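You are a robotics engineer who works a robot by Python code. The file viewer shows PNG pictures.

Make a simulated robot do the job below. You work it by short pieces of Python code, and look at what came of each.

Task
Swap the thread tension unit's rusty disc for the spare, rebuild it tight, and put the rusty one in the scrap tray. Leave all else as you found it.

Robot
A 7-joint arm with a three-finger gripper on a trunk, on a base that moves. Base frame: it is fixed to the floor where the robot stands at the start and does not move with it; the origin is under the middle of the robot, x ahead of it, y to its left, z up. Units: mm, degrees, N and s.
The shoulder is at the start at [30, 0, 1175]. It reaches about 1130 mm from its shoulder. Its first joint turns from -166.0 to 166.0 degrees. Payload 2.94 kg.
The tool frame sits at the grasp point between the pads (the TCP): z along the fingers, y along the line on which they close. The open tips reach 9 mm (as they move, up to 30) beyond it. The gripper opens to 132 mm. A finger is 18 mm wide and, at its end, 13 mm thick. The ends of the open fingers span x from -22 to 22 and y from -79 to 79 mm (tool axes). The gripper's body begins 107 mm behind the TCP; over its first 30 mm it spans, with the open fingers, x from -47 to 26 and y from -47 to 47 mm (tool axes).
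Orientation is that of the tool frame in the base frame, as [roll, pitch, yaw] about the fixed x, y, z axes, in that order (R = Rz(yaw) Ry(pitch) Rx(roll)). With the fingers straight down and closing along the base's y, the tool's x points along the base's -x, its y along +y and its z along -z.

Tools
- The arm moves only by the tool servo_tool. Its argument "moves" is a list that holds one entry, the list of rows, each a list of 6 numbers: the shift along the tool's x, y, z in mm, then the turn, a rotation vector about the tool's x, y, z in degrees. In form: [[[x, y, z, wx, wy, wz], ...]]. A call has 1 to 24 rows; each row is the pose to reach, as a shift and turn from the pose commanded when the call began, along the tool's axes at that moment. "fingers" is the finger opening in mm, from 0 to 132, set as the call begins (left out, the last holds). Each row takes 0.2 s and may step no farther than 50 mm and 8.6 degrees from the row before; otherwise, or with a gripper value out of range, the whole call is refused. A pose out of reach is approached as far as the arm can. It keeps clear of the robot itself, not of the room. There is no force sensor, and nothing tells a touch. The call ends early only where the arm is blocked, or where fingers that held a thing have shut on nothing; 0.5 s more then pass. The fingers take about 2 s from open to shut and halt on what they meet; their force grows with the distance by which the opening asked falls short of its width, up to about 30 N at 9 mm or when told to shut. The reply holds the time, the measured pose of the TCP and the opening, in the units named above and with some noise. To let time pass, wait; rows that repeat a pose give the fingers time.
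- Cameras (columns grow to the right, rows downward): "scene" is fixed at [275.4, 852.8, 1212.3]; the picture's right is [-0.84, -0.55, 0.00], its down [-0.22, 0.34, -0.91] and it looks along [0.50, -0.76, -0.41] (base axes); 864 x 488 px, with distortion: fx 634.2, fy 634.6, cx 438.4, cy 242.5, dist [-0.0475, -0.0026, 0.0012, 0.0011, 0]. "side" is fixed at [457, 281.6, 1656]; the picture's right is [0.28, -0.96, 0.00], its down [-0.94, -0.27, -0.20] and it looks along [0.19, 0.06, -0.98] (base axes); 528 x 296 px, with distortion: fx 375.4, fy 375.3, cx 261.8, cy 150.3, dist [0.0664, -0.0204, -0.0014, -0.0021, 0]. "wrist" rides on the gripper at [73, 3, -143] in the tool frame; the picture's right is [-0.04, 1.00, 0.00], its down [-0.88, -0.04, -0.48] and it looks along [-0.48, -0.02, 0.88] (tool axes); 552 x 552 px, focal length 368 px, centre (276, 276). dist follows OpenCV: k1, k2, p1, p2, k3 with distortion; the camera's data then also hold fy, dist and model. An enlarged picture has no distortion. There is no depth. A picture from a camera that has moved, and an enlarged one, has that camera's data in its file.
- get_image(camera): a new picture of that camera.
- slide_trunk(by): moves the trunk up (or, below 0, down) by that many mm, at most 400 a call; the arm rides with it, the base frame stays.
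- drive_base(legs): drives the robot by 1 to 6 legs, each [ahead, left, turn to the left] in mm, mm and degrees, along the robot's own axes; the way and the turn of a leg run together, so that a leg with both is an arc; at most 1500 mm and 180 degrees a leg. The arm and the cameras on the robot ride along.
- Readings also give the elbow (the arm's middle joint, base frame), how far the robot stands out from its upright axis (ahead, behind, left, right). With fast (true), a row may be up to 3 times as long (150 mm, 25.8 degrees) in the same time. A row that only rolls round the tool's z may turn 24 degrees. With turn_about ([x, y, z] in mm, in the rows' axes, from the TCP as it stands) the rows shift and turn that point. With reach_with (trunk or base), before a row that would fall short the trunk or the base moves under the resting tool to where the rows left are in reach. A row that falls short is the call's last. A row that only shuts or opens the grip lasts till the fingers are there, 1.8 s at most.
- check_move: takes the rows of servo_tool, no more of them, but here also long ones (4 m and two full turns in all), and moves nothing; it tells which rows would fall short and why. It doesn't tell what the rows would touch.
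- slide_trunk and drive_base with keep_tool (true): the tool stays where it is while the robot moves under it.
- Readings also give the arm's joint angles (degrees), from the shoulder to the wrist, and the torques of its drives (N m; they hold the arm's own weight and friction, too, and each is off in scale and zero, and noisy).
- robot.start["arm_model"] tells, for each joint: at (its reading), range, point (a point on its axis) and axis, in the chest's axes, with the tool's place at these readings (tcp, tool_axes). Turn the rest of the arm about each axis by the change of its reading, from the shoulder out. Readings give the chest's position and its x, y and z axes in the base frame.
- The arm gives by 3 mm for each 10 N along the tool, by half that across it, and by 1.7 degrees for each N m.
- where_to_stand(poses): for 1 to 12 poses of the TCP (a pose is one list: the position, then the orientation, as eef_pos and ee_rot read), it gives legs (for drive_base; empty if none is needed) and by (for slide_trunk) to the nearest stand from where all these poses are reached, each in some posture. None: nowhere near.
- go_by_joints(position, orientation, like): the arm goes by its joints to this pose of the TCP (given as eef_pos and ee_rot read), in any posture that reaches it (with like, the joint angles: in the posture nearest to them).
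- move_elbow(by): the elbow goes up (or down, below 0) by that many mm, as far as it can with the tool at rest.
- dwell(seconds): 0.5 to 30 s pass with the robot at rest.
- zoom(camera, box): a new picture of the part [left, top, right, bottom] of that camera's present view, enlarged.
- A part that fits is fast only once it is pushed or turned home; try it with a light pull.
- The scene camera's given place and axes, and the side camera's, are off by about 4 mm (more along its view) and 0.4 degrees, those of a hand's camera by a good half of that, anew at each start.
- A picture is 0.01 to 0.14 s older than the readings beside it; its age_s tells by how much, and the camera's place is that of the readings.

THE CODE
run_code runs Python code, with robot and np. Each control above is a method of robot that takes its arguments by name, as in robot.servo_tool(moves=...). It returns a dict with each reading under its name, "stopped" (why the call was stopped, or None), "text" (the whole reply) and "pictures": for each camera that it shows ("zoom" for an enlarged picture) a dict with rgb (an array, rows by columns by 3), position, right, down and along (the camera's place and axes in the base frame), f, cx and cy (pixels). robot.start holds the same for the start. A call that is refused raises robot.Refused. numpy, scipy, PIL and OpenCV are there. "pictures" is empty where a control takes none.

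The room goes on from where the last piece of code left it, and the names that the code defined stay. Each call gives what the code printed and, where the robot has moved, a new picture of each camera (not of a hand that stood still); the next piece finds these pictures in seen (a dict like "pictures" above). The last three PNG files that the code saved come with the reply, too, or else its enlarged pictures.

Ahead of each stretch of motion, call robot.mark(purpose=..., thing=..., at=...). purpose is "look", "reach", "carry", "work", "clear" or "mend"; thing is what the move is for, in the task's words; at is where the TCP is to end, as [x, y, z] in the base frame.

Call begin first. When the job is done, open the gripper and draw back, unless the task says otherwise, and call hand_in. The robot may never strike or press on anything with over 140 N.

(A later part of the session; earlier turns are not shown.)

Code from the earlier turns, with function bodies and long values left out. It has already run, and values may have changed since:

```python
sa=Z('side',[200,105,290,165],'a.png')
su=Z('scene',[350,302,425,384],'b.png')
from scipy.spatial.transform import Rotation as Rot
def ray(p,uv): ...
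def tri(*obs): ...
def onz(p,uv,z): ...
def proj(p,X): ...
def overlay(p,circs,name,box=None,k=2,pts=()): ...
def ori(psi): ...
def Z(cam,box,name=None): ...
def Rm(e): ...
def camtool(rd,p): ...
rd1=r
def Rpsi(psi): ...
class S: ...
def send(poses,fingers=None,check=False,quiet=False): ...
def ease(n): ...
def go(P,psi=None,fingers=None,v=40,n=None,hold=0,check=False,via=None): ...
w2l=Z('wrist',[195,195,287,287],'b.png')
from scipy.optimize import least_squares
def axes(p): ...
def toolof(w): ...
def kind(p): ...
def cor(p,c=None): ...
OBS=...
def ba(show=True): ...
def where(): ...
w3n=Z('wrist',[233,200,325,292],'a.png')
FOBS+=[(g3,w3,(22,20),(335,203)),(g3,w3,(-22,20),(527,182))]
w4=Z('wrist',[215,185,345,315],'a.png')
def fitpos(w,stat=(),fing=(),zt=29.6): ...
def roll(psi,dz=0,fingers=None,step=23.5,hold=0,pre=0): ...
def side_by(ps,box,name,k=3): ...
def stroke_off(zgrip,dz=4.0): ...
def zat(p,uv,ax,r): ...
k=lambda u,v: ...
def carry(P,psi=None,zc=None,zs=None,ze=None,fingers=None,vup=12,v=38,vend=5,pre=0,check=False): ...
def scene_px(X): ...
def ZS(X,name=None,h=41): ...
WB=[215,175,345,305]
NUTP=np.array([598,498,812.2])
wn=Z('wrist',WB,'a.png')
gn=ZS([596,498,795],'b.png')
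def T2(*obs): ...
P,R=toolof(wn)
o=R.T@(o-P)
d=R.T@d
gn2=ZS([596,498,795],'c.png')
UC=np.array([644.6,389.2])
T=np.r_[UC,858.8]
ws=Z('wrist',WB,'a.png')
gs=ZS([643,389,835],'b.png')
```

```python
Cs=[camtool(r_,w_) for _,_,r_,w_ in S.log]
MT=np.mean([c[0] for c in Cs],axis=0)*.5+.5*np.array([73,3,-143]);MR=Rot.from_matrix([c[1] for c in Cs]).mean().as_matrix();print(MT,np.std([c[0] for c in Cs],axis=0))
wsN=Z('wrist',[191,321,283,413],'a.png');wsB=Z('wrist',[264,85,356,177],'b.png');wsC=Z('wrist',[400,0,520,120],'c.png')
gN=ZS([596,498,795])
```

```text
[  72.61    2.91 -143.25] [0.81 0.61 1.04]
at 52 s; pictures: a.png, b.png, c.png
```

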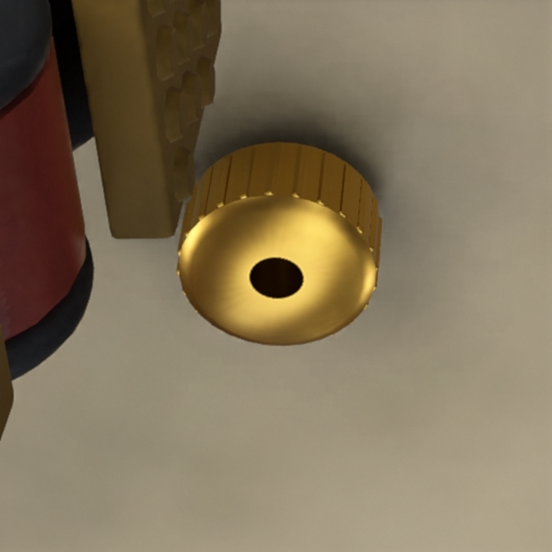

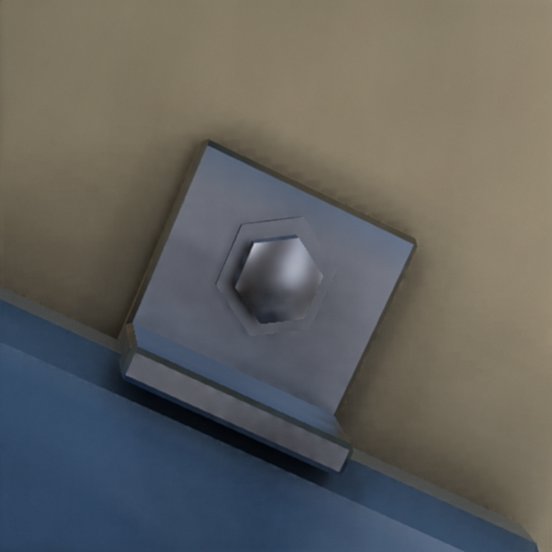

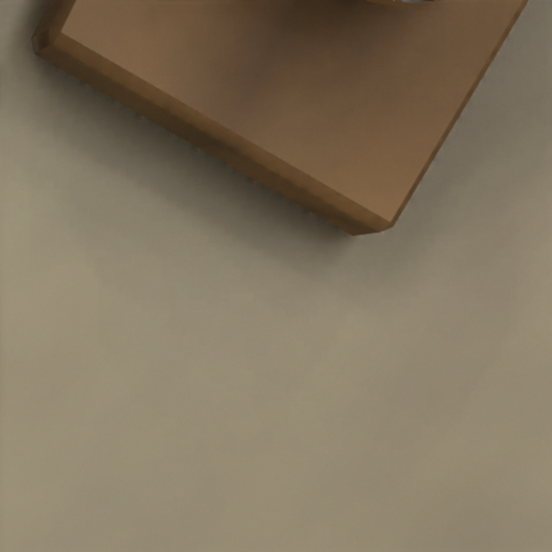

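```python
OBS['post']=[(ws,(249.5,389)),(gs,(432,137)),(w3n,(277.5,275)),(w2l,(469,159))]
OBS['nutT']=[(wsN,(276,278)),(gn2,(445,243))]
OBS['nutH']=[(gn,(448.5,239.5)),(wn,(263,321))]
OBS['boltR'].append((wsB,(279.5,281)))
OBS['boltL'].append((gn2,(504,17)))
wn_full=[w_ for P_,_,r_,w_ in S.log if abs(P_[2]-812.2)<.01][0]
OBS['boltL'].append((wn_full,(292,91.5)))
FOBS+=[(gs,ws,(-9,-16.4),(353,299)),(gs,ws,(-22,16.4),(535,326)),(ws,ws,(9,-16.4),(112,223)),(ws,ws,(22,16.4),(394,100)),(ws,ws,(-4,16.4),(394,315))]
def reading_for(w):
    best=min([(np.linalg.norm(w_['position']-w['position']),i) for i,(_,_,r_,w_) in enumerate(S.log)])
    return S.log[best[1]][2] if best[0]<.3 else rd1
def key(w): return tuple(np.round(w['position'],1))
def ba2(show=True):
    names=list(OBS);keys={}
    for p in [p for n in names for p,_ in OBS[n]]+[f[1] for f in FOBS]:
        if kind(p)==2 and key(p) not in keys: keys[key(p)]=(len(keys),p,reading_for(p))
    K=len(keys);o0=20+6*K
    base={}
    for k_,(i,w,rd) in keys.items():
        P,R=toolof(w);base[k_]=(.5*(P+np.array(rd['eef_pos'])),Rot.from_matrix([R,Rm(rd['ee_rot'])]).mean().as_matrix())
    x0=np.r_[S.cal.ravel(),29.8,0,np.zeros(6*K),np.concatenate([T2(*OBS[n])[0] for n in names])]
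    def res(x,out=False):
        c=x[:18].reshape(3,6);o=[c[0]/[4,4,6,.4,.4,.4],c[1]/[4,4,6,.4,.4,.4],c[2]/[2.2,2.2,3,.25,.25,.25],[x[19]/.5,(x[18]-29.8)/.4]]
        pose={}
        for k_,(i,w,rd) in keys.items():
            d=x[20+6*i:26+6*i];o.append(d/[.5,.5,.5,.08,.08,.08]);pose[k_]=(base[k_][0]+d[:3],Rot.from_rotvec(d[3:],degrees=True).as_matrix()@base[k_][1])
        CT=MT+MR@c[2,:3];CR=MR@Rot.from_rotvec(c[2,3:],degrees=True).as_matrix()
        fixed=[cor(su,c),cor(sa,c)]
        def e(p,X,uv,s):
            kd=kind(p)
            if kd==2: P,R=pose[key(p)];pos=P+R@CT;A=R@CR
            else: q=fixed[kd];pos=q['position'];A=np.c_[q['right'],q['down'],q['along']]
            v=A.T@(X-pos);return (v[:2]-(np.array(uv)-[p['cx'],p['cy']])*v[2]/p['f'])/s
        for i,n in enumerate(names):
            for p,uv in OBS[n]: o.append(e(p,x[o0+3*i:o0+3+3*i],uv,[.2,.35,.15][kind(p)]*(3 if n[0]=='b' and len(n)==2 else 1)*(2 if p['f']<1200 else 1)))
        for p,w,xy,uv in FOBS:
            P,R=pose[key(w)];o.append(e(p,P+R@[xy[0],xy[1]+np.sign(xy[1])*x[19],x[18]],uv,.35))
        if out: return pose,CT,CR
        return np.concatenate(o)
    s=least_squares(res,x0);x=s.x;sd_=np.sqrt(np.diag(np.linalg.inv(s.jac.T@s.jac)))
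    S.cal=x[:18].reshape(3,6);S.pts={n:x[o0+3*i:o0+3+3*i] for i,n in enumerate(names)};S.pose,S.CT,S.CR=res(x,True)
    print('cost',2*s.cost,len(s.fun)-len(x),'max',np.abs(s.fun).max());print(S.cal);print('tip',x[18:20],sd_[18])
    for i,n in enumerate(names): print(n,S.pts[n],sd_[o0+3*i:o0+3+3*i])
    for k_ in keys: print('pose',S.pose[k_][0],'z axis',S.pose[k_][1][:,2]*57.3)
ba2()
def tcam(p):
    q=dict(p);q['position']=S.CT;q['right'],q['down'],q['along']=S.CR.T;return q
def intool(p,uv,z): return onz(tcam(p),uv,z)
P,R=S.pose[key(ws)];print('post in tool',R.T@(S.pts['post']-P),'nut held in tool',intool(wn,(263,321),18.5),intool(w4,(260,281),19.5))
```

```text
cost 44.514980898171956 85 max 1.9332711940597855
[[ 0.77 -0.47 -6.42 -0.1   0.38  0.19]
 [ 0.5  -1.3   1.   -0.13 -0.01 -0.13]
 [ 0.23 -1.09  1.2   0.19  0.13  0.08]]
tip [29.78  0.11] 0.3942466149658806
nut [643.1  388.87 860.25] [0.25 0.26 0.54]
peg0 [636.37 236.73 804.86] [0.43 0.43 0.74]
peg1 [649.78 180.4  804.99] [0.49 0.51 0.85]
peg2 [662.9  124.25 805.11] [0.59 0.63 0.96]
boltL [631.05 438.58 786.28] [0.28 0.29 0.63]
boltR [654.99 339.05 785.93] [0.29 0.29 0.71]
b0 [651.42 267.47 786.35] [0.66 0.69 1.06]
b1 [609.15 257.69 786.88] [0.64 0.71 1.04]
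b2 [648.25  93.01 786.4 ] [0.72 0.95 1.2 ]
b3 [690.52 102.51 786.15] [0.89 1.04 1.44]
post [643.1  388.75 857.25] [0.26 0.27 0.55]
nutT [596.43 497.06 794.02] [0.42 0.48 0.67]
nutH [595.93 496.55 794.6 ] [0.39 0.45 0.65]
pose [ 645.11  200.05 1021.61] z axis [ -0.2   -0.21 -57.3 ]
pose [644.08 389.03 917.46] z axis [  0.21   0.08 -57.3 ]
pose [640.8  389.54 880.95] z axis [  0.08   0.01 -57.3 ]
pose [596.19 497.64 813.48] z axis [  0.04   0.12 -57.3 ]
pose [642.29 388.7  859.49] z axis [ -0.04   0.02 -57.3 ]
post in tool [ 0.48 -0.66  2.24] nut held in tool [ 0.88  0.91 18.5 ] [ 0.13  0.54 19.5 ]
at 52 s; pictures: none, as the robot has not moved
```

```python
AX=S.pts['post'][:2].copy();POST=S.pts['post'].copy()
T=S.P+S.R@[0.45,-1.3,0]
robot.mark(purpose="reach",thing="thread tension unit's spring",at=T.tolist())
r=go(T,fingers=6.5,n=1,hold=4);where()
ws2=Z('wrist',WB,'a.png');gs2=ZS([643,389,835],'b.png')
```

```text
cmd [645.89 389.67 858.8 ] | read [643.3, 389.8, 860.1] [179.8, 0.0, -50.9] gap 11.4 stopped None t 53.5
   q [-27.2, 20.4, 35.4, 96.0, 0.1, 28.1, -101.9] tau [1.99, -32.38, -26.19, -8.37, -0.27, 0.2, -0.08] trunk [-238.0, 302.0]
   cam in cmd tool [  71.54    5.04 -144.2 ] in read tool [  73.27    3.73 -142.89]
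tool [642.88 388.93 859.87] err [-3.02 -0.74  1.07] rot err(base) [-0.03  0.19  0.2 ] tip centre [642.78 388.91 830.27]
at 54 s; pictures: scene, wrist, side, a.png, b.png
```

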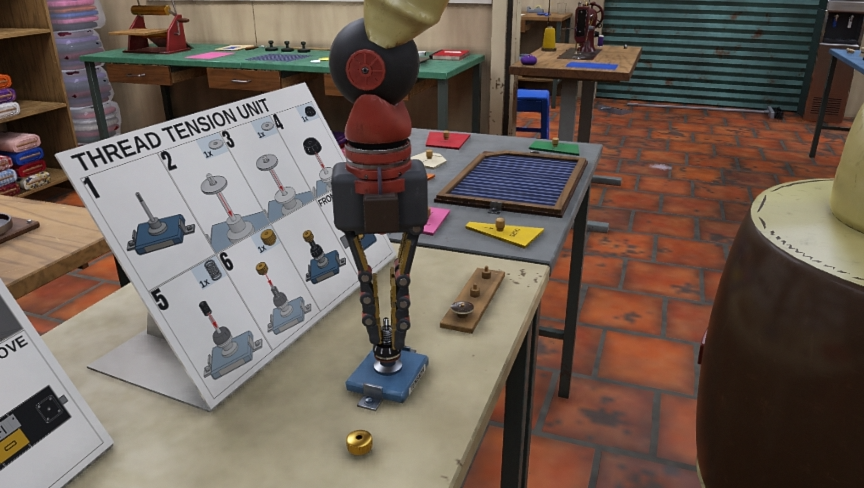

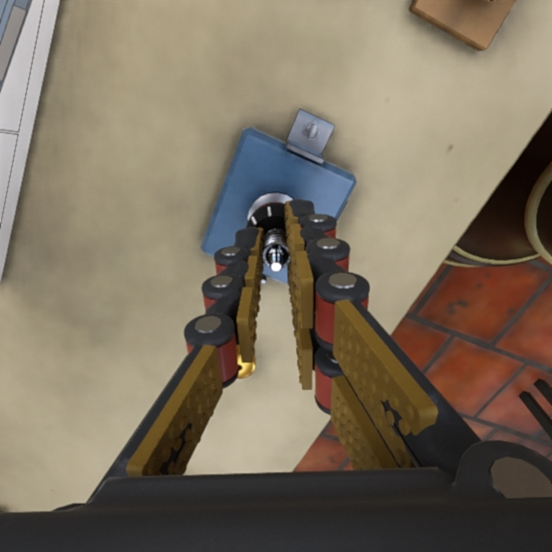

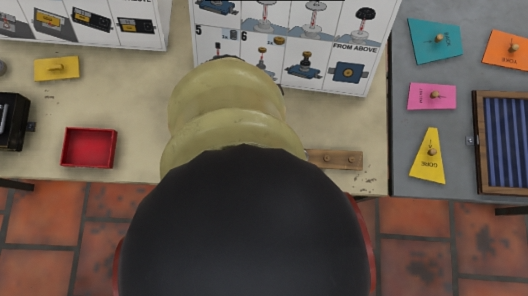

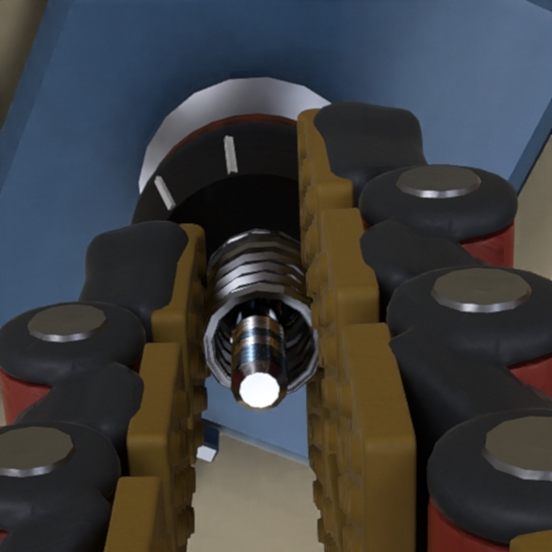

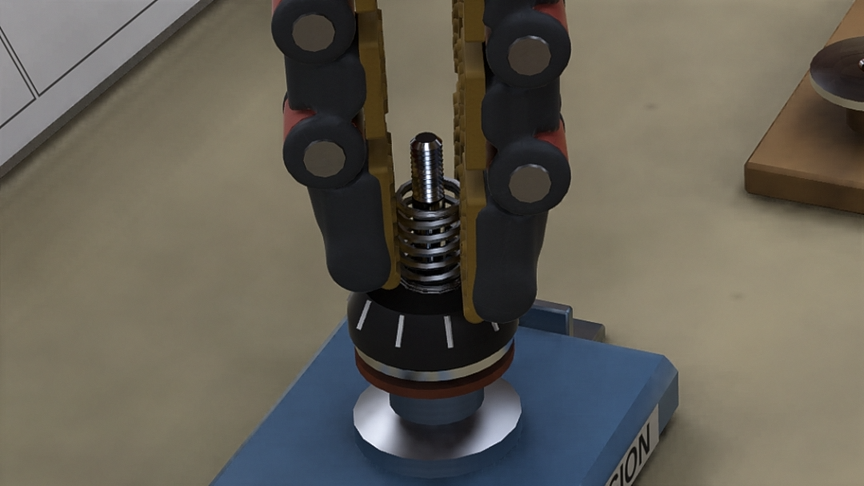

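```python
SPR_UNIT=S.P.copy()
SPRP=np.array([672,492,810.4])
robot.mark(purpose="carry",thing="thread tension unit's spring",at=SPRP.tolist())
r=carry(SPRP,129,zs=896,zc=908,ze=850,vup=8,vend=3.);where()
ws3=Z('wrist',WB,'a.png');gs3=ZS([670,492,795],'b.png');gu=ZS([643,389,835],'c.png')
```

```text
cmd [672.  492.  810.4] | read [669.8, 493.3, 811.1] [179.8, 0.0, -50.9] gap 11.4 stopped None t 57.0
   q [-34.8, 33.1, 32.7, 82.7, 0.1, 31.2, -94.3] tau [1.67, -37.87, -29.48, -8.85, -0.19, 0.18, -0.2] trunk [-238.0, 302.0]
   cam in cmd tool [  71.86    4.53 -145.1 ] in read tool [  74.25    4.28 -144.39]
tool [669.99 491.18 812.18] err [-2.01 -0.82  1.78] rot err(base) [-0.12  0.08  0.08] tip centre [669.95 491.12 782.58]
at 57 s; pictures: scene, wrist, side, a.png, b.png, c.png
```

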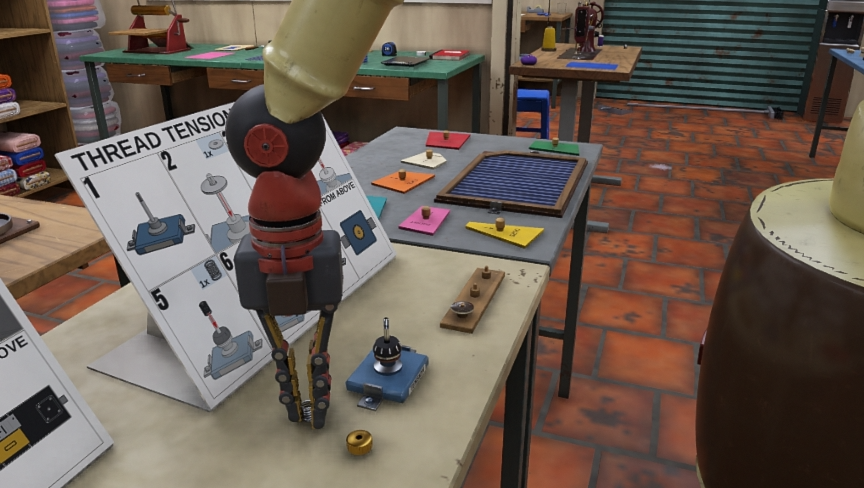

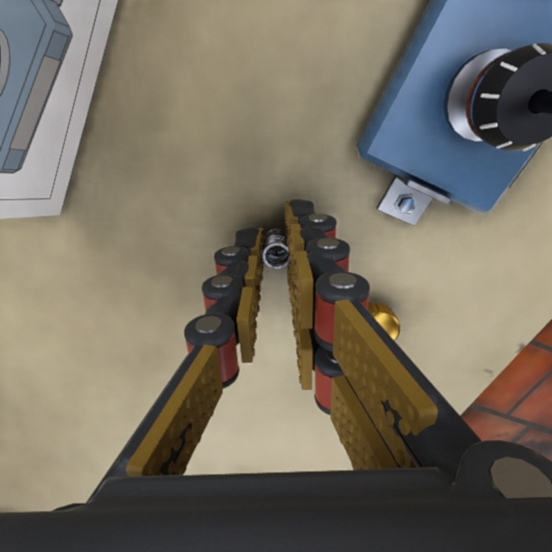

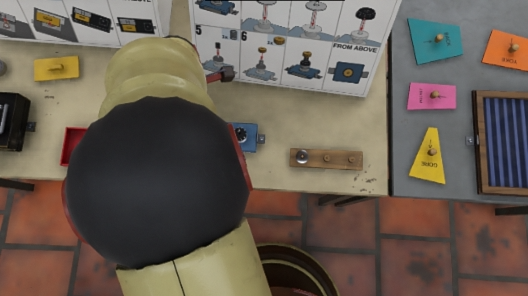

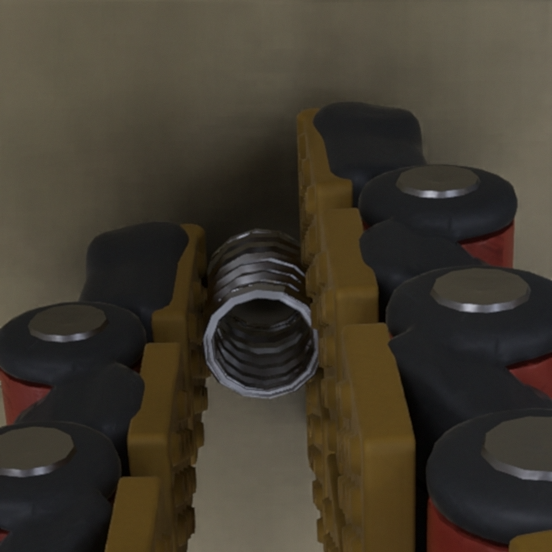

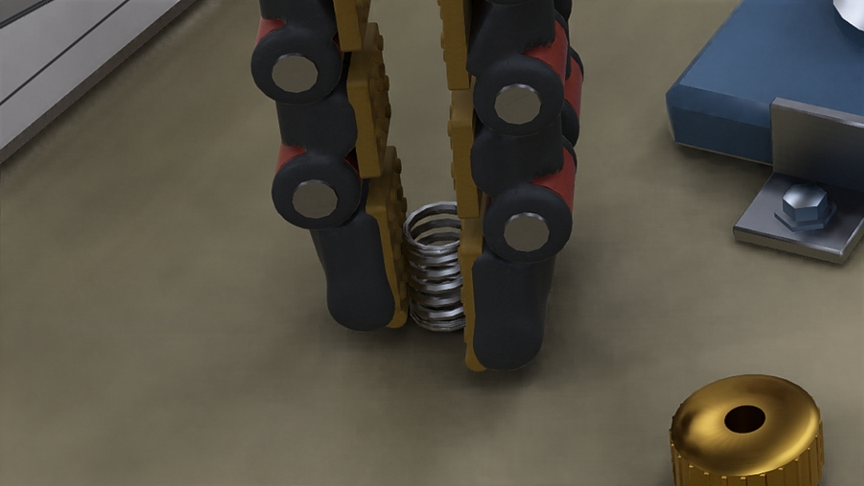

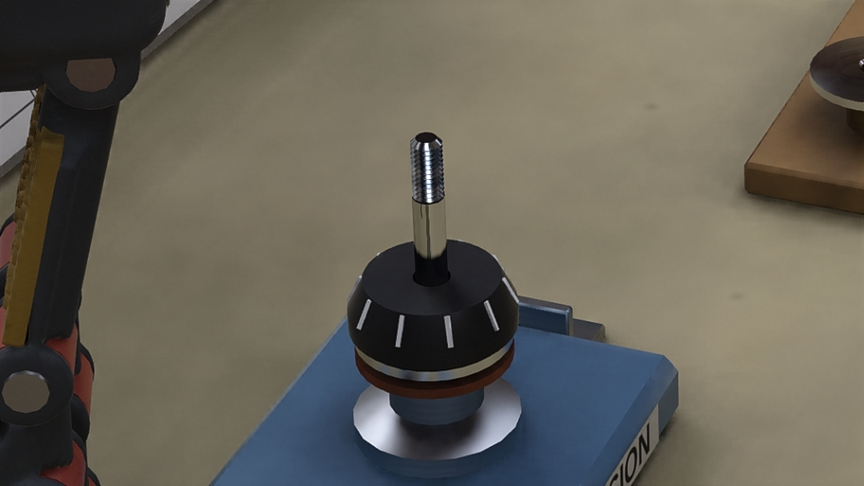

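```python
print('spring top',T2((ws3,(261,343)),(gs3,(441,227))),'in tool',intool(ws3,(261,343),14.8))
robot.mark(purpose="clear",thing="thread tension unit's spring",at=S.P.tolist())
r=send([(S.P,S.R)],fingers=26)
ws4=Z('wrist',WB)
T=np.array([645.5,389.4,844.8])
robot.mark(purpose="reach",thing="thread tension unit's dial",at=T.tolist())
r=carry(T,129,zs=865,zc=910,ze=893,fingers=42,vup=20,vend=6.);where()
wd=Z('wrist',WB,'a.png');gd=ZS([643,389,835],'b.png');gS=ZS([670,492,795],'c.png')
```

```text
spring top (array([669.47, 490.93, 797.3 ]), [0.09, 0.09]) in tool [-0.1   0.62 14.8 ]
cmd [672.  492.  810.4] | read [669.9, 492.9, 811.0] [-179.8, 0.1, -50.9] gap 26.3 stopped None t 57.9
   q [-34.8, 32.9, 32.9, 83.0, 0.0, 30.6, -94.3] tau [1.92, -38.55, -28.44, -8.17, -0.17, 0.23, -0.22] trunk [-238.0, 302.0]
   cam in cmd tool [  71.98    5.02 -144.9 ] in read tool [  73.75    3.58 -144.44]
cmd [645.5 389.4 844.8] | read [644.8, 389.1, 847.4] [-179.9, 0.1, -50.9] gap 42.0 stopped None t 60.8
   q [-27.1, 21.1, 36.7, 95.2, 0.1, 26.6, -102.0] tau [1.86, -33.74, -25.84, -7.88, -0.32, 0.04, 0.0] trunk [-238.0, 302.0]
   cam in cmd tool [  71.71    5.83 -145.2 ] in read tool [  71.66    4.97 -142.73]
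tool [642.84 388.63 846.85] err [-2.66 -0.77  2.05] rot err(base) [ 0.18 -0.12  0.12] tip centre [642.9  388.73 817.25]
at 61 s; pictures: scene, wrist, side, a.png, b.png, c.png
```

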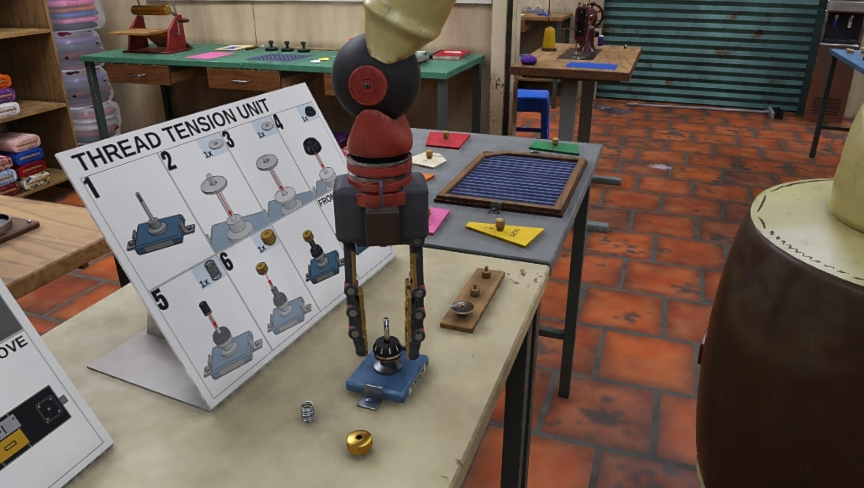

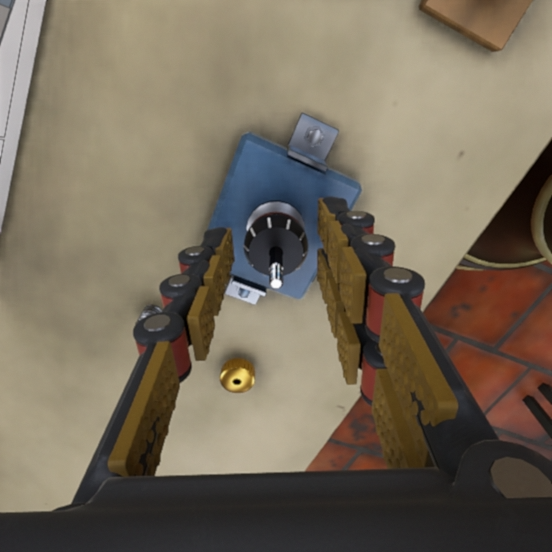

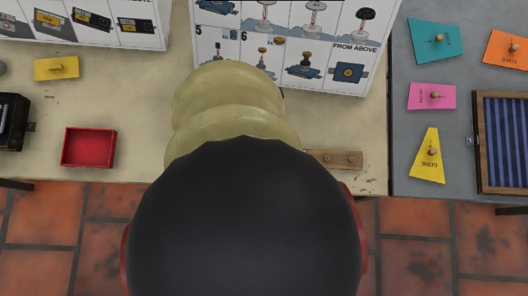

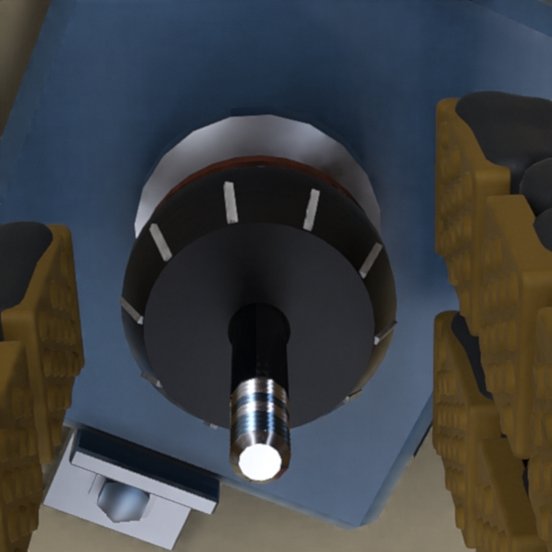

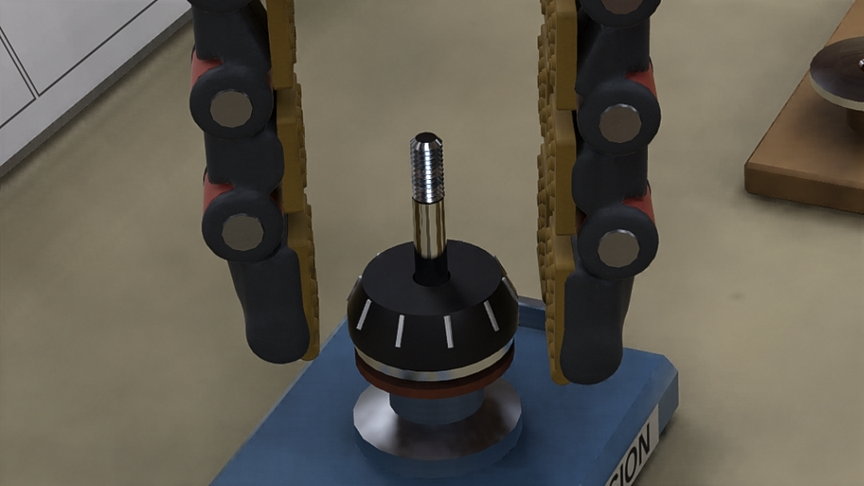

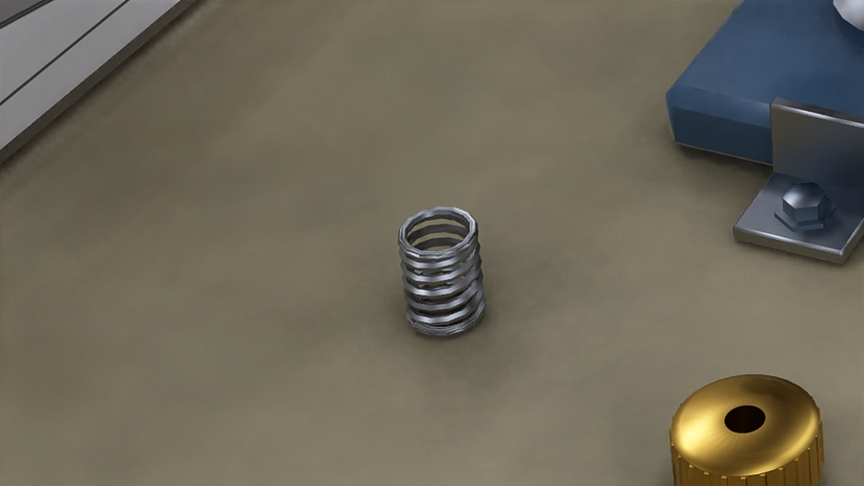

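```python
def fit(stat=(),fing=(),zt=29.78):
    Pc,Rc=toolof(S.w);P0=.5*(Pc+np.array(S.r['eef_pos']));R0=Rot.from_matrix([Rc,Rm(S.r['ee_rot'])]).mean().as_matrix()
    def pose(d): return P0+d[:3],Rot.from_rotvec(d[3:],degrees=True).as_matrix()@R0
    def res(d):
        P,R=pose(d);o=[d/[.55,.55,.55,.08,.08,.08]]
        for p,X,uv in stat:
            v=S.CR.T@(R.T@(np.array(X,float)-P)-S.CT);o.append((v[:2]-(np.array(uv)-[p['cx'],p['cy']])*v[2]/p['f'])/.12)
        for p,xy,uv in fing:
            q=cor(p);X=P+R@[xy[0],xy[1]+np.sign(xy[1])*.1,zt];o.append((proj(q,X)-uv)*((X-q['position'])@q['along'])/q['f']/.25)
        return np.concatenate(o)
    s=least_squares(res,np.zeros(6));P,R=pose(s.x);S.Pt,S.Rt=P,R
    print('tool',P,'minus cmd',P-S.P,'tips z',round((P+R@[0,0,zt])[2],2),'res',s.fun)
    for p,X,uv in stat: print('  in tool',R.T@(np.array(X)-P))
    return P,R
fit([(wd,POST,(259.5,462))],[(gd,(-9,-21),(319,360)),(gd,(-22,21),(552,384))])
print('dial bot',zat(su,k(378,752),AX,16),'up rim bot',zat(su,k(380,776),AX,15),'low rim top',zat(su,k(380,797),AX,15),'low rim bottom',zat(su,k(381,820),AX,15))
x,y=AX
overlay(cor(gd),[(x,y,817.1,15.9),(x,y,821,15.9),(x,y,827.3,13)],'a.png',[300,220,580,420],4)
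```

```text
tool [643.62 388.64 846.01] minus cmd [-1.88 -0.76  1.21] tips z 816.23 res [-0.36 -0.41 -2.02 -0.17  0.38  0.25 -0.42 -0.27  0.07 -1.22 -1.21  0.49]
  in tool [ -0.43   0.32 -11.23]
dial bot (816.8, -0.32) up rim bot (813.99, -0.24) low rim top (812.13, -0.3) low rim bottom (810.08, -0.29)
at 61 s; pictures: a.png
```

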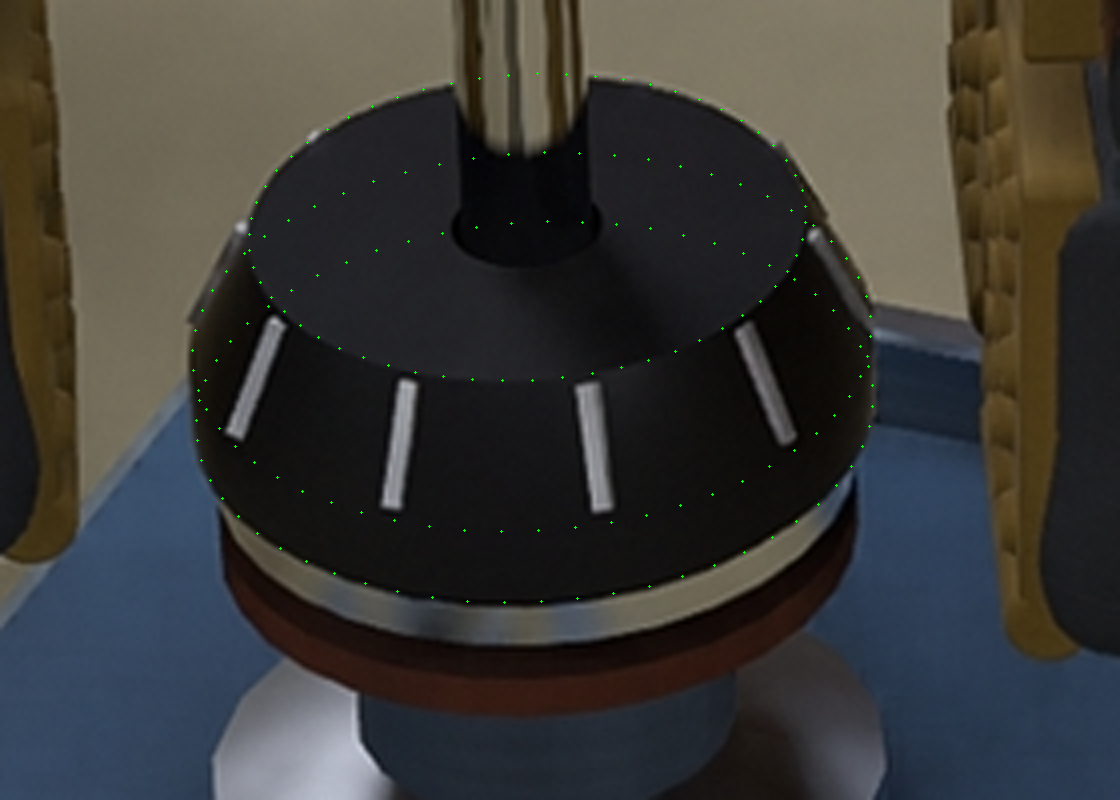

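```python
r=send([(S.P,S.R)],fingers=25)
DIAL_UNIT=S.P.copy()
wd1=Z('wrist',WB);gd1=ZS([643,389,835],'c.png')
print(r['finger_gap'])
if 28<r['finger_gap']<33:
    robot.mark(purpose="carry",thing="thread tension unit's dial",at=[664,124.5,824])
    r=go(S.P+[0,0,14],n=3);where()
wd2=Z('wrist',WB,'a.png');gd2=ZS([643,389,835],'b.png')
```

```text
cmd [645.5 389.4 844.8] | read [643.9, 388.9, 846.3] [-179.9, 0.0, -50.9] gap 29.5 stopped None t 61.7
   q [-27.1, 21.0, 36.7, 95.2, 0.0, 26.6, -101.9] tau [1.3, -32.18, -26.46, -7.49, -0.21, 0.31, -0.04] trunk [-238.0, 302.0]
   cam in cmd tool [  71.49    6.42 -145.4 ] in read tool [  72.1     4.74 -143.91]
29.5
cmd [645.5 389.4 858.8] | read [642.8, 390.0, 860.6] [-179.9, 0.1, -50.9] gap 29.5 stopped None t 62.8
   q [-27.2, 19.7, 36.1, 95.9, 0.0, 27.9, -101.8] tau [1.04, -32.6, -26.87, -8.05, -0.32, 0.09, 0.0] trunk [-238.0, 302.0]
   cam in cmd tool [  70.93    6.48 -145.5 ] in read tool [  72.83    4.64 -143.84]
tool [641.66 388.18 860.94] err [-3.84 -1.22  2.14] rot err(base) [-0.05 -0.08  0.2 ] tip centre [641.7  388.15 831.34]
at 63 s; pictures: scene, wrist, side, c.png, a.png, b.png
```

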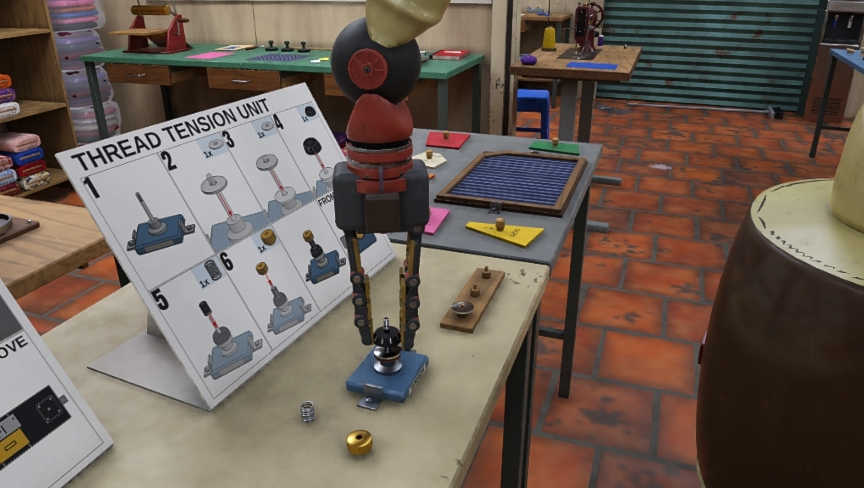

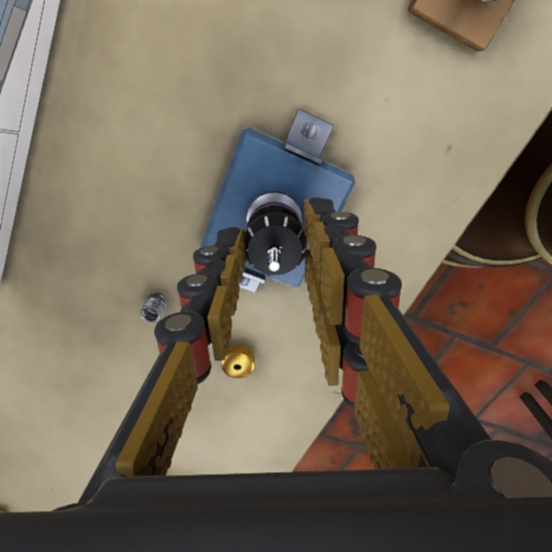

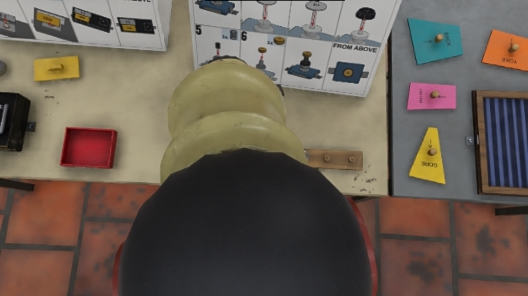

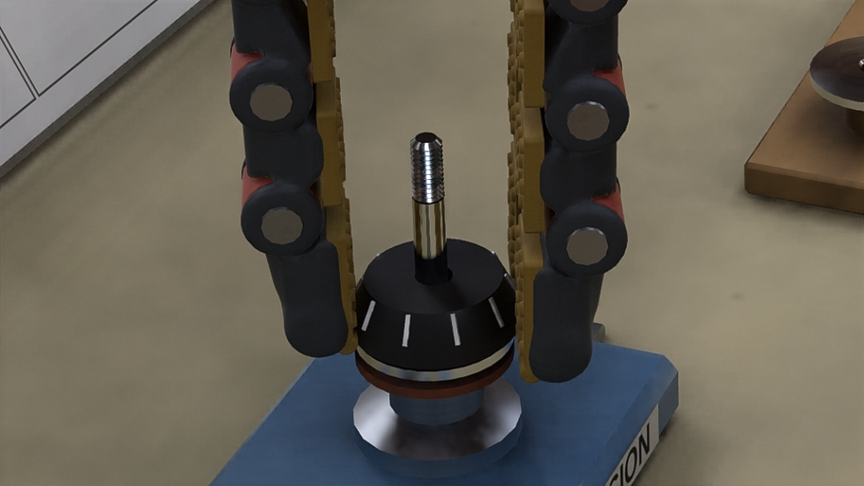

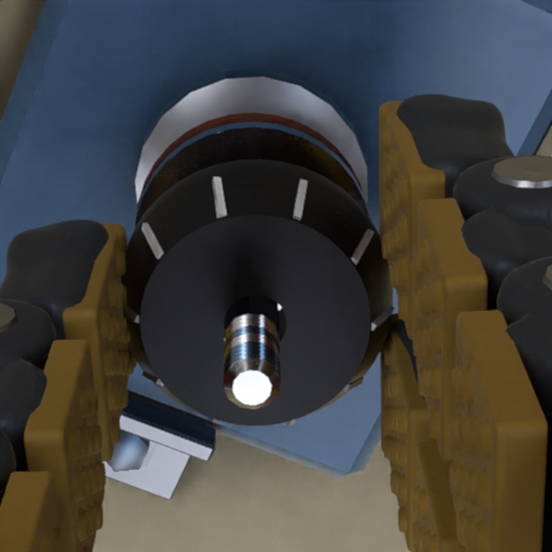

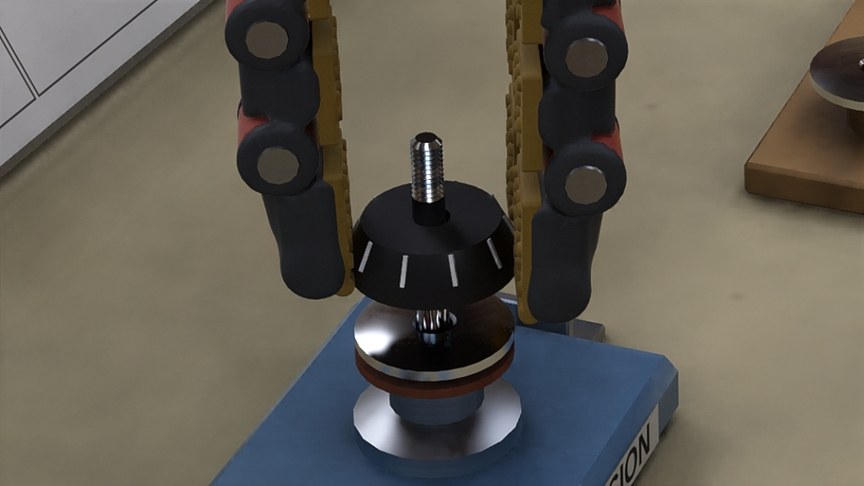

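```python
T=np.array([664.0,125.3,837.5])
robot.mark(purpose="carry",thing="thread tension unit's dial",at=[664,125.3,824])
r=carry(T,129,zs=893,zc=905,ze=860,vup=8,vend=8.,v=44);where()
wd3=Z('wrist',WB,'a.png');gd3=ZS([660,130,810],'b.png');wd3b=Z('wrist',[180,180,400,400],'c.png')
```

```text
cmd [664.  125.3 837.5] | read [663.6, 124.4, 841.1] [-179.9, 0.1, -50.9] gap 29.5 stopped None t 66.6
   q [3.1, 17.7, 39.5, 99.6, 0.2, 22.9, -132.3] tau [1.59, -31.21, -25.26, -6.15, -0.27, 0.08, -0.21] trunk [-238.0, 302.0]
   cam in cmd tool [  72.11    4.86 -146.  ] in read tool [  71.41    3.86 -142.53]
tool [662.23 124.52 840.25] err [-1.77 -0.78  2.75] rot err(base) [ 0.09 -0.11  0.2 ] tip centre [662.29 124.57 810.65]
at 67 s; pictures: scene, wrist, side, a.png, b.png, c.png
```

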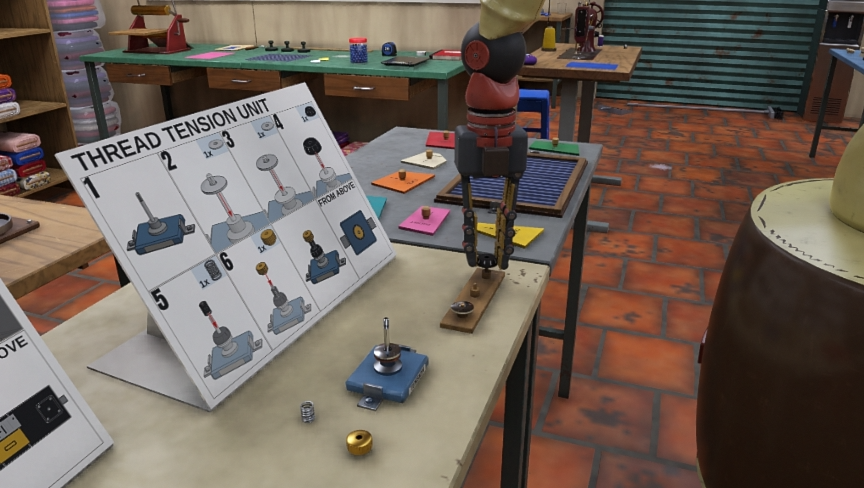

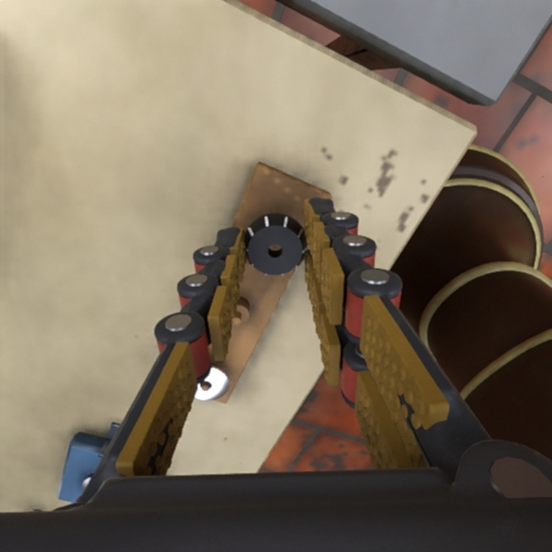

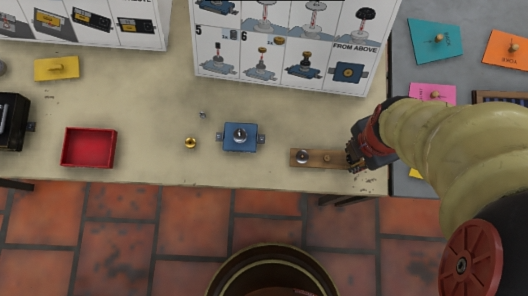

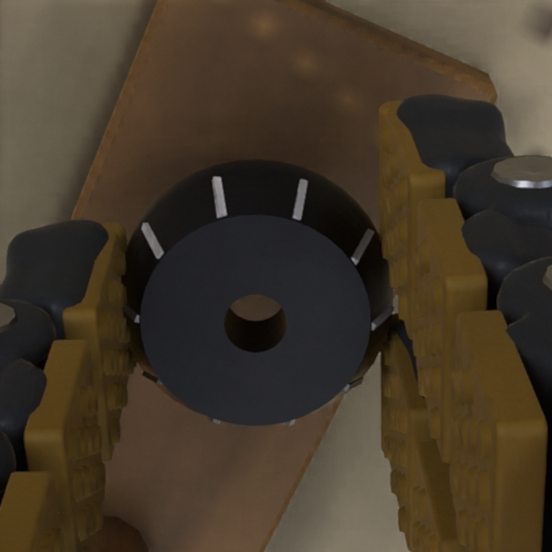

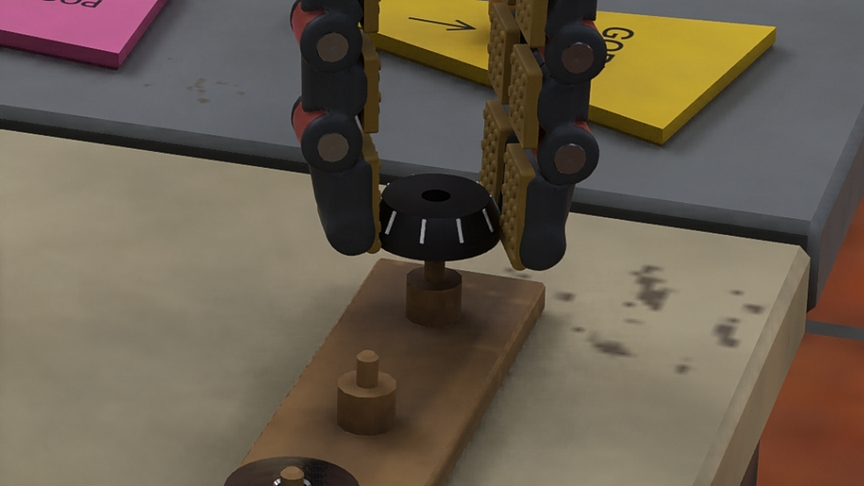

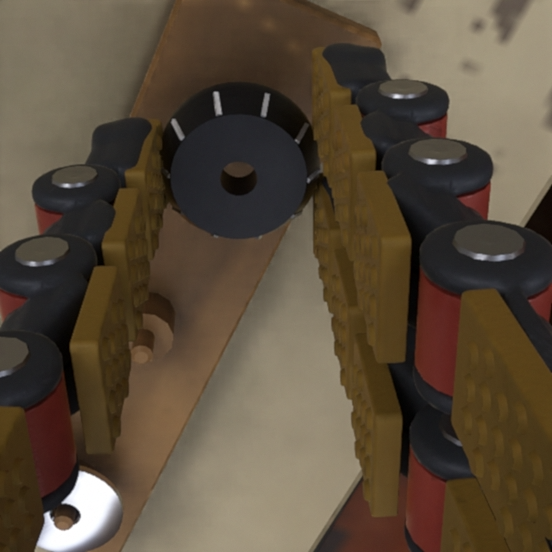

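```python
wd3c=Z('wrist',[170,305,262,397],'a.png')
P,R=fit([(wd3b,S.pts['peg1'],(141,356)),(wd3b,S.pts['peg0'],(62,523))],[(gd3,(-9,-14.8),(379,252)),(gd3,(-22,14.8),(517,269))])
def held(wp,wuv,g,guv):
    q=dict(wp);q['position']=S.Pt+S.Rt@S.CT;q['right'],q['down'],q['along']=(S.Rt@S.CR).T
    X,e=tri((q,wuv),(cor(g),guv));print('held',X,e,'in tool',S.Rt.T@(X-S.Pt));return X
X=held(wd3,(255,322.5),gd3,(436,195.5));print('peg2',S.pts['peg2'],S.pts['peg2']-X)
```

```text
tool [662.45 124.87 840.15] minus cmd [-1.55 -0.43  2.65] tips z 810.37 res [-0.85  0.74 -0.96  0.33  0.18  0.87 -1.65 -0.83  1.17  0.83  2.49 -0.89
 -3.63  0.11]
  in tool [-50.98 -25.22  35.29]
  in tool [-103.1   -50.45   35.55]
held [662.62 124.91 820.23] [0.09, 0.09] in tool [ 0.11 -0.11 19.92]
peg2 [662.9  124.25 805.11] [  0.27  -0.66 -15.12]
at 67 s; pictures: a.png
```

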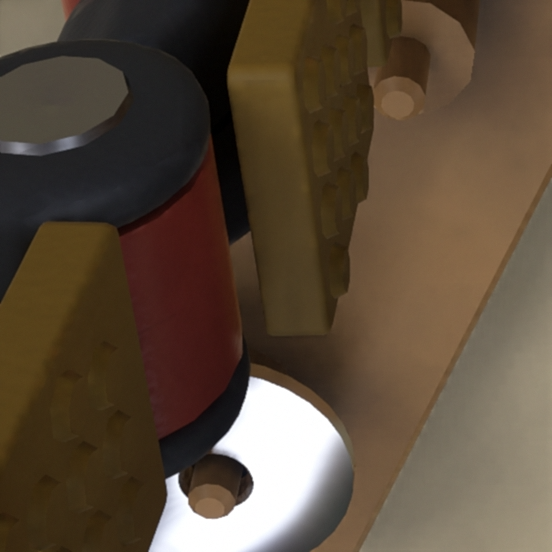

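```python
def down(dxy,dz,steps):
    A=S.P.copy();c=np.cumsum(steps)/np.sum(steps)
    return send([(A+np.r_[dxy,-dz*t],S.R) for t in c])
r=down([0.3,-0.65],14.2,[1,3,4,4,2.2]);where()
wd4=Z('wrist',WB,'a.png');gd4=ZS([660,130,810],'b.png')
```

```text
cmd [664.3  124.65 823.3 ] | read [662.1, 125.3, 827.6] [-179.8, 0.0, -50.9] gap 29.5 stopped None t 67.8
   q [3.1, 19.1, 40.1, 98.8, 0.3, 21.5, -132.4] tau [3.25, -26.56, -21.21, -5.61, -0.41, 0.02, -0.12] trunk [-238.0, 302.0]
   cam in cmd tool [  71.74    4.44 -146.4 ] in read tool [  73.63    2.77 -142.11]
tool [662.91 124.29 826.32] err [-1.39 -0.36  3.02] rot err(base) [ 0.03 -0.21  0.18] tip centre [663.02 124.31 796.72]
at 68 s; pictures: scene, wrist, side, a.png, b.png
```

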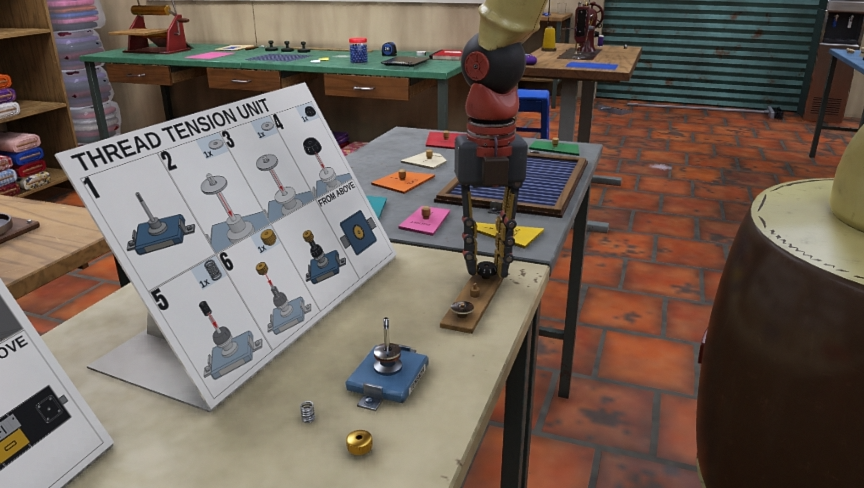

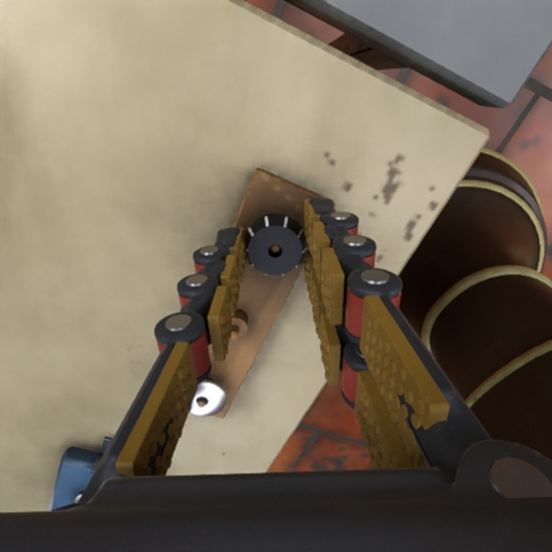

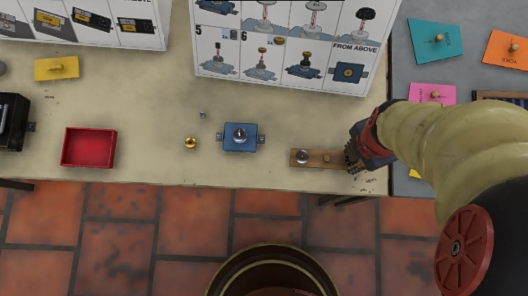

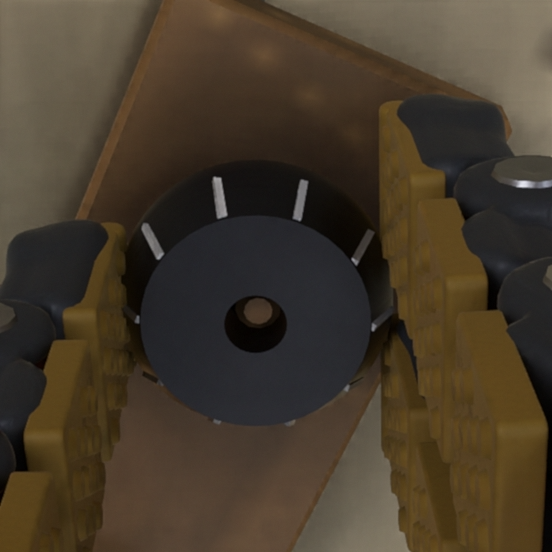

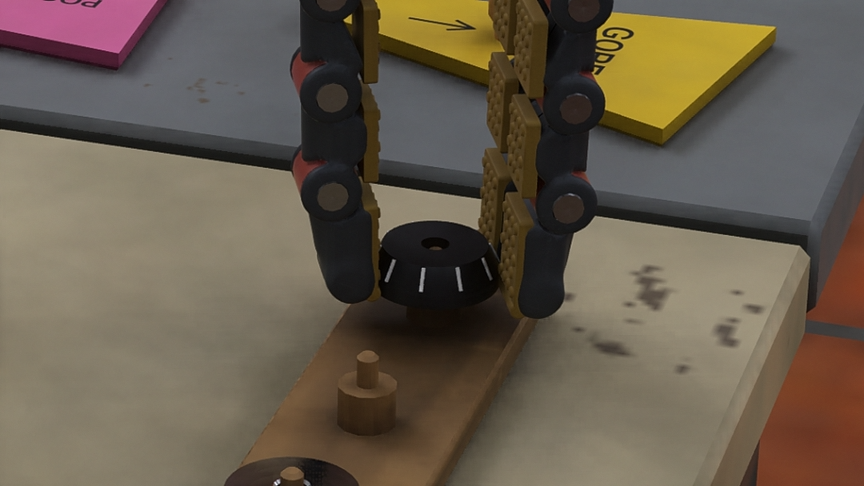

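```python
DIAL_PEG=S.P.copy()
robot.mark(purpose="clear",thing="thread tension unit's dial",at=S.P.tolist())
r=send([(S.P,S.R)],fingers=39)
wd5=Z('wrist',WB)
T=np.array([645.0,389.6,841.2])
robot.mark(purpose="reach",thing="thread tension unit's good disc",at=T.tolist())
r=carry(T,129,zs=855,zc=908,ze=892,vup=16,vend=5.,v=44);where()
wu=Z('wrist',WB,'a.png');gu=ZS([643,389,835],'b.png')
side_by([wd,wd1],[100,90,420,500],'c.png',2)
```

```text
cmd [664.3  124.65 823.3 ] | read [662.0, 124.5, 823.5] [-179.9, 0.0, -50.9] gap 39.2 stopped None t 68.8
   q [3.2, 19.2, 40.3, 98.9, 0.2, 21.3, -132.4] tau [1.06, -31.04, -25.41, -6.68, -0.34, 0.09, -0.12] trunk [-238.0, 302.0]
   cam in cmd tool [  71.06    6.08 -143.6 ] in read tool [  72.39    4.07 -143.41]
cmd [645.  389.6 841.2] | read [642.8, 389.8, 842.7] [179.9, 0.2, -50.9] gap 39.2 stopped None t 72.4
   q [-27.1, 21.0, 37.6, 94.6, 0.4, 26.5, -102.2] tau [1.12, -32.85, -25.8, -7.36, -0.21, 0.11, -0.09] trunk [-238.0, 302.0]
   cam in cmd tool [  71.85    6.46 -144.5 ] in read tool [  72.88    5.25 -143.25]
tool [641.57 388.26 842.63] err [-3.43 -1.34  1.43] rot err(base) [0.15 0.05 0.08] tip centre [641.55 388.34 813.03]
at 72 s; pictures: scene, wrist, side, a.png, b.png, c.png
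```

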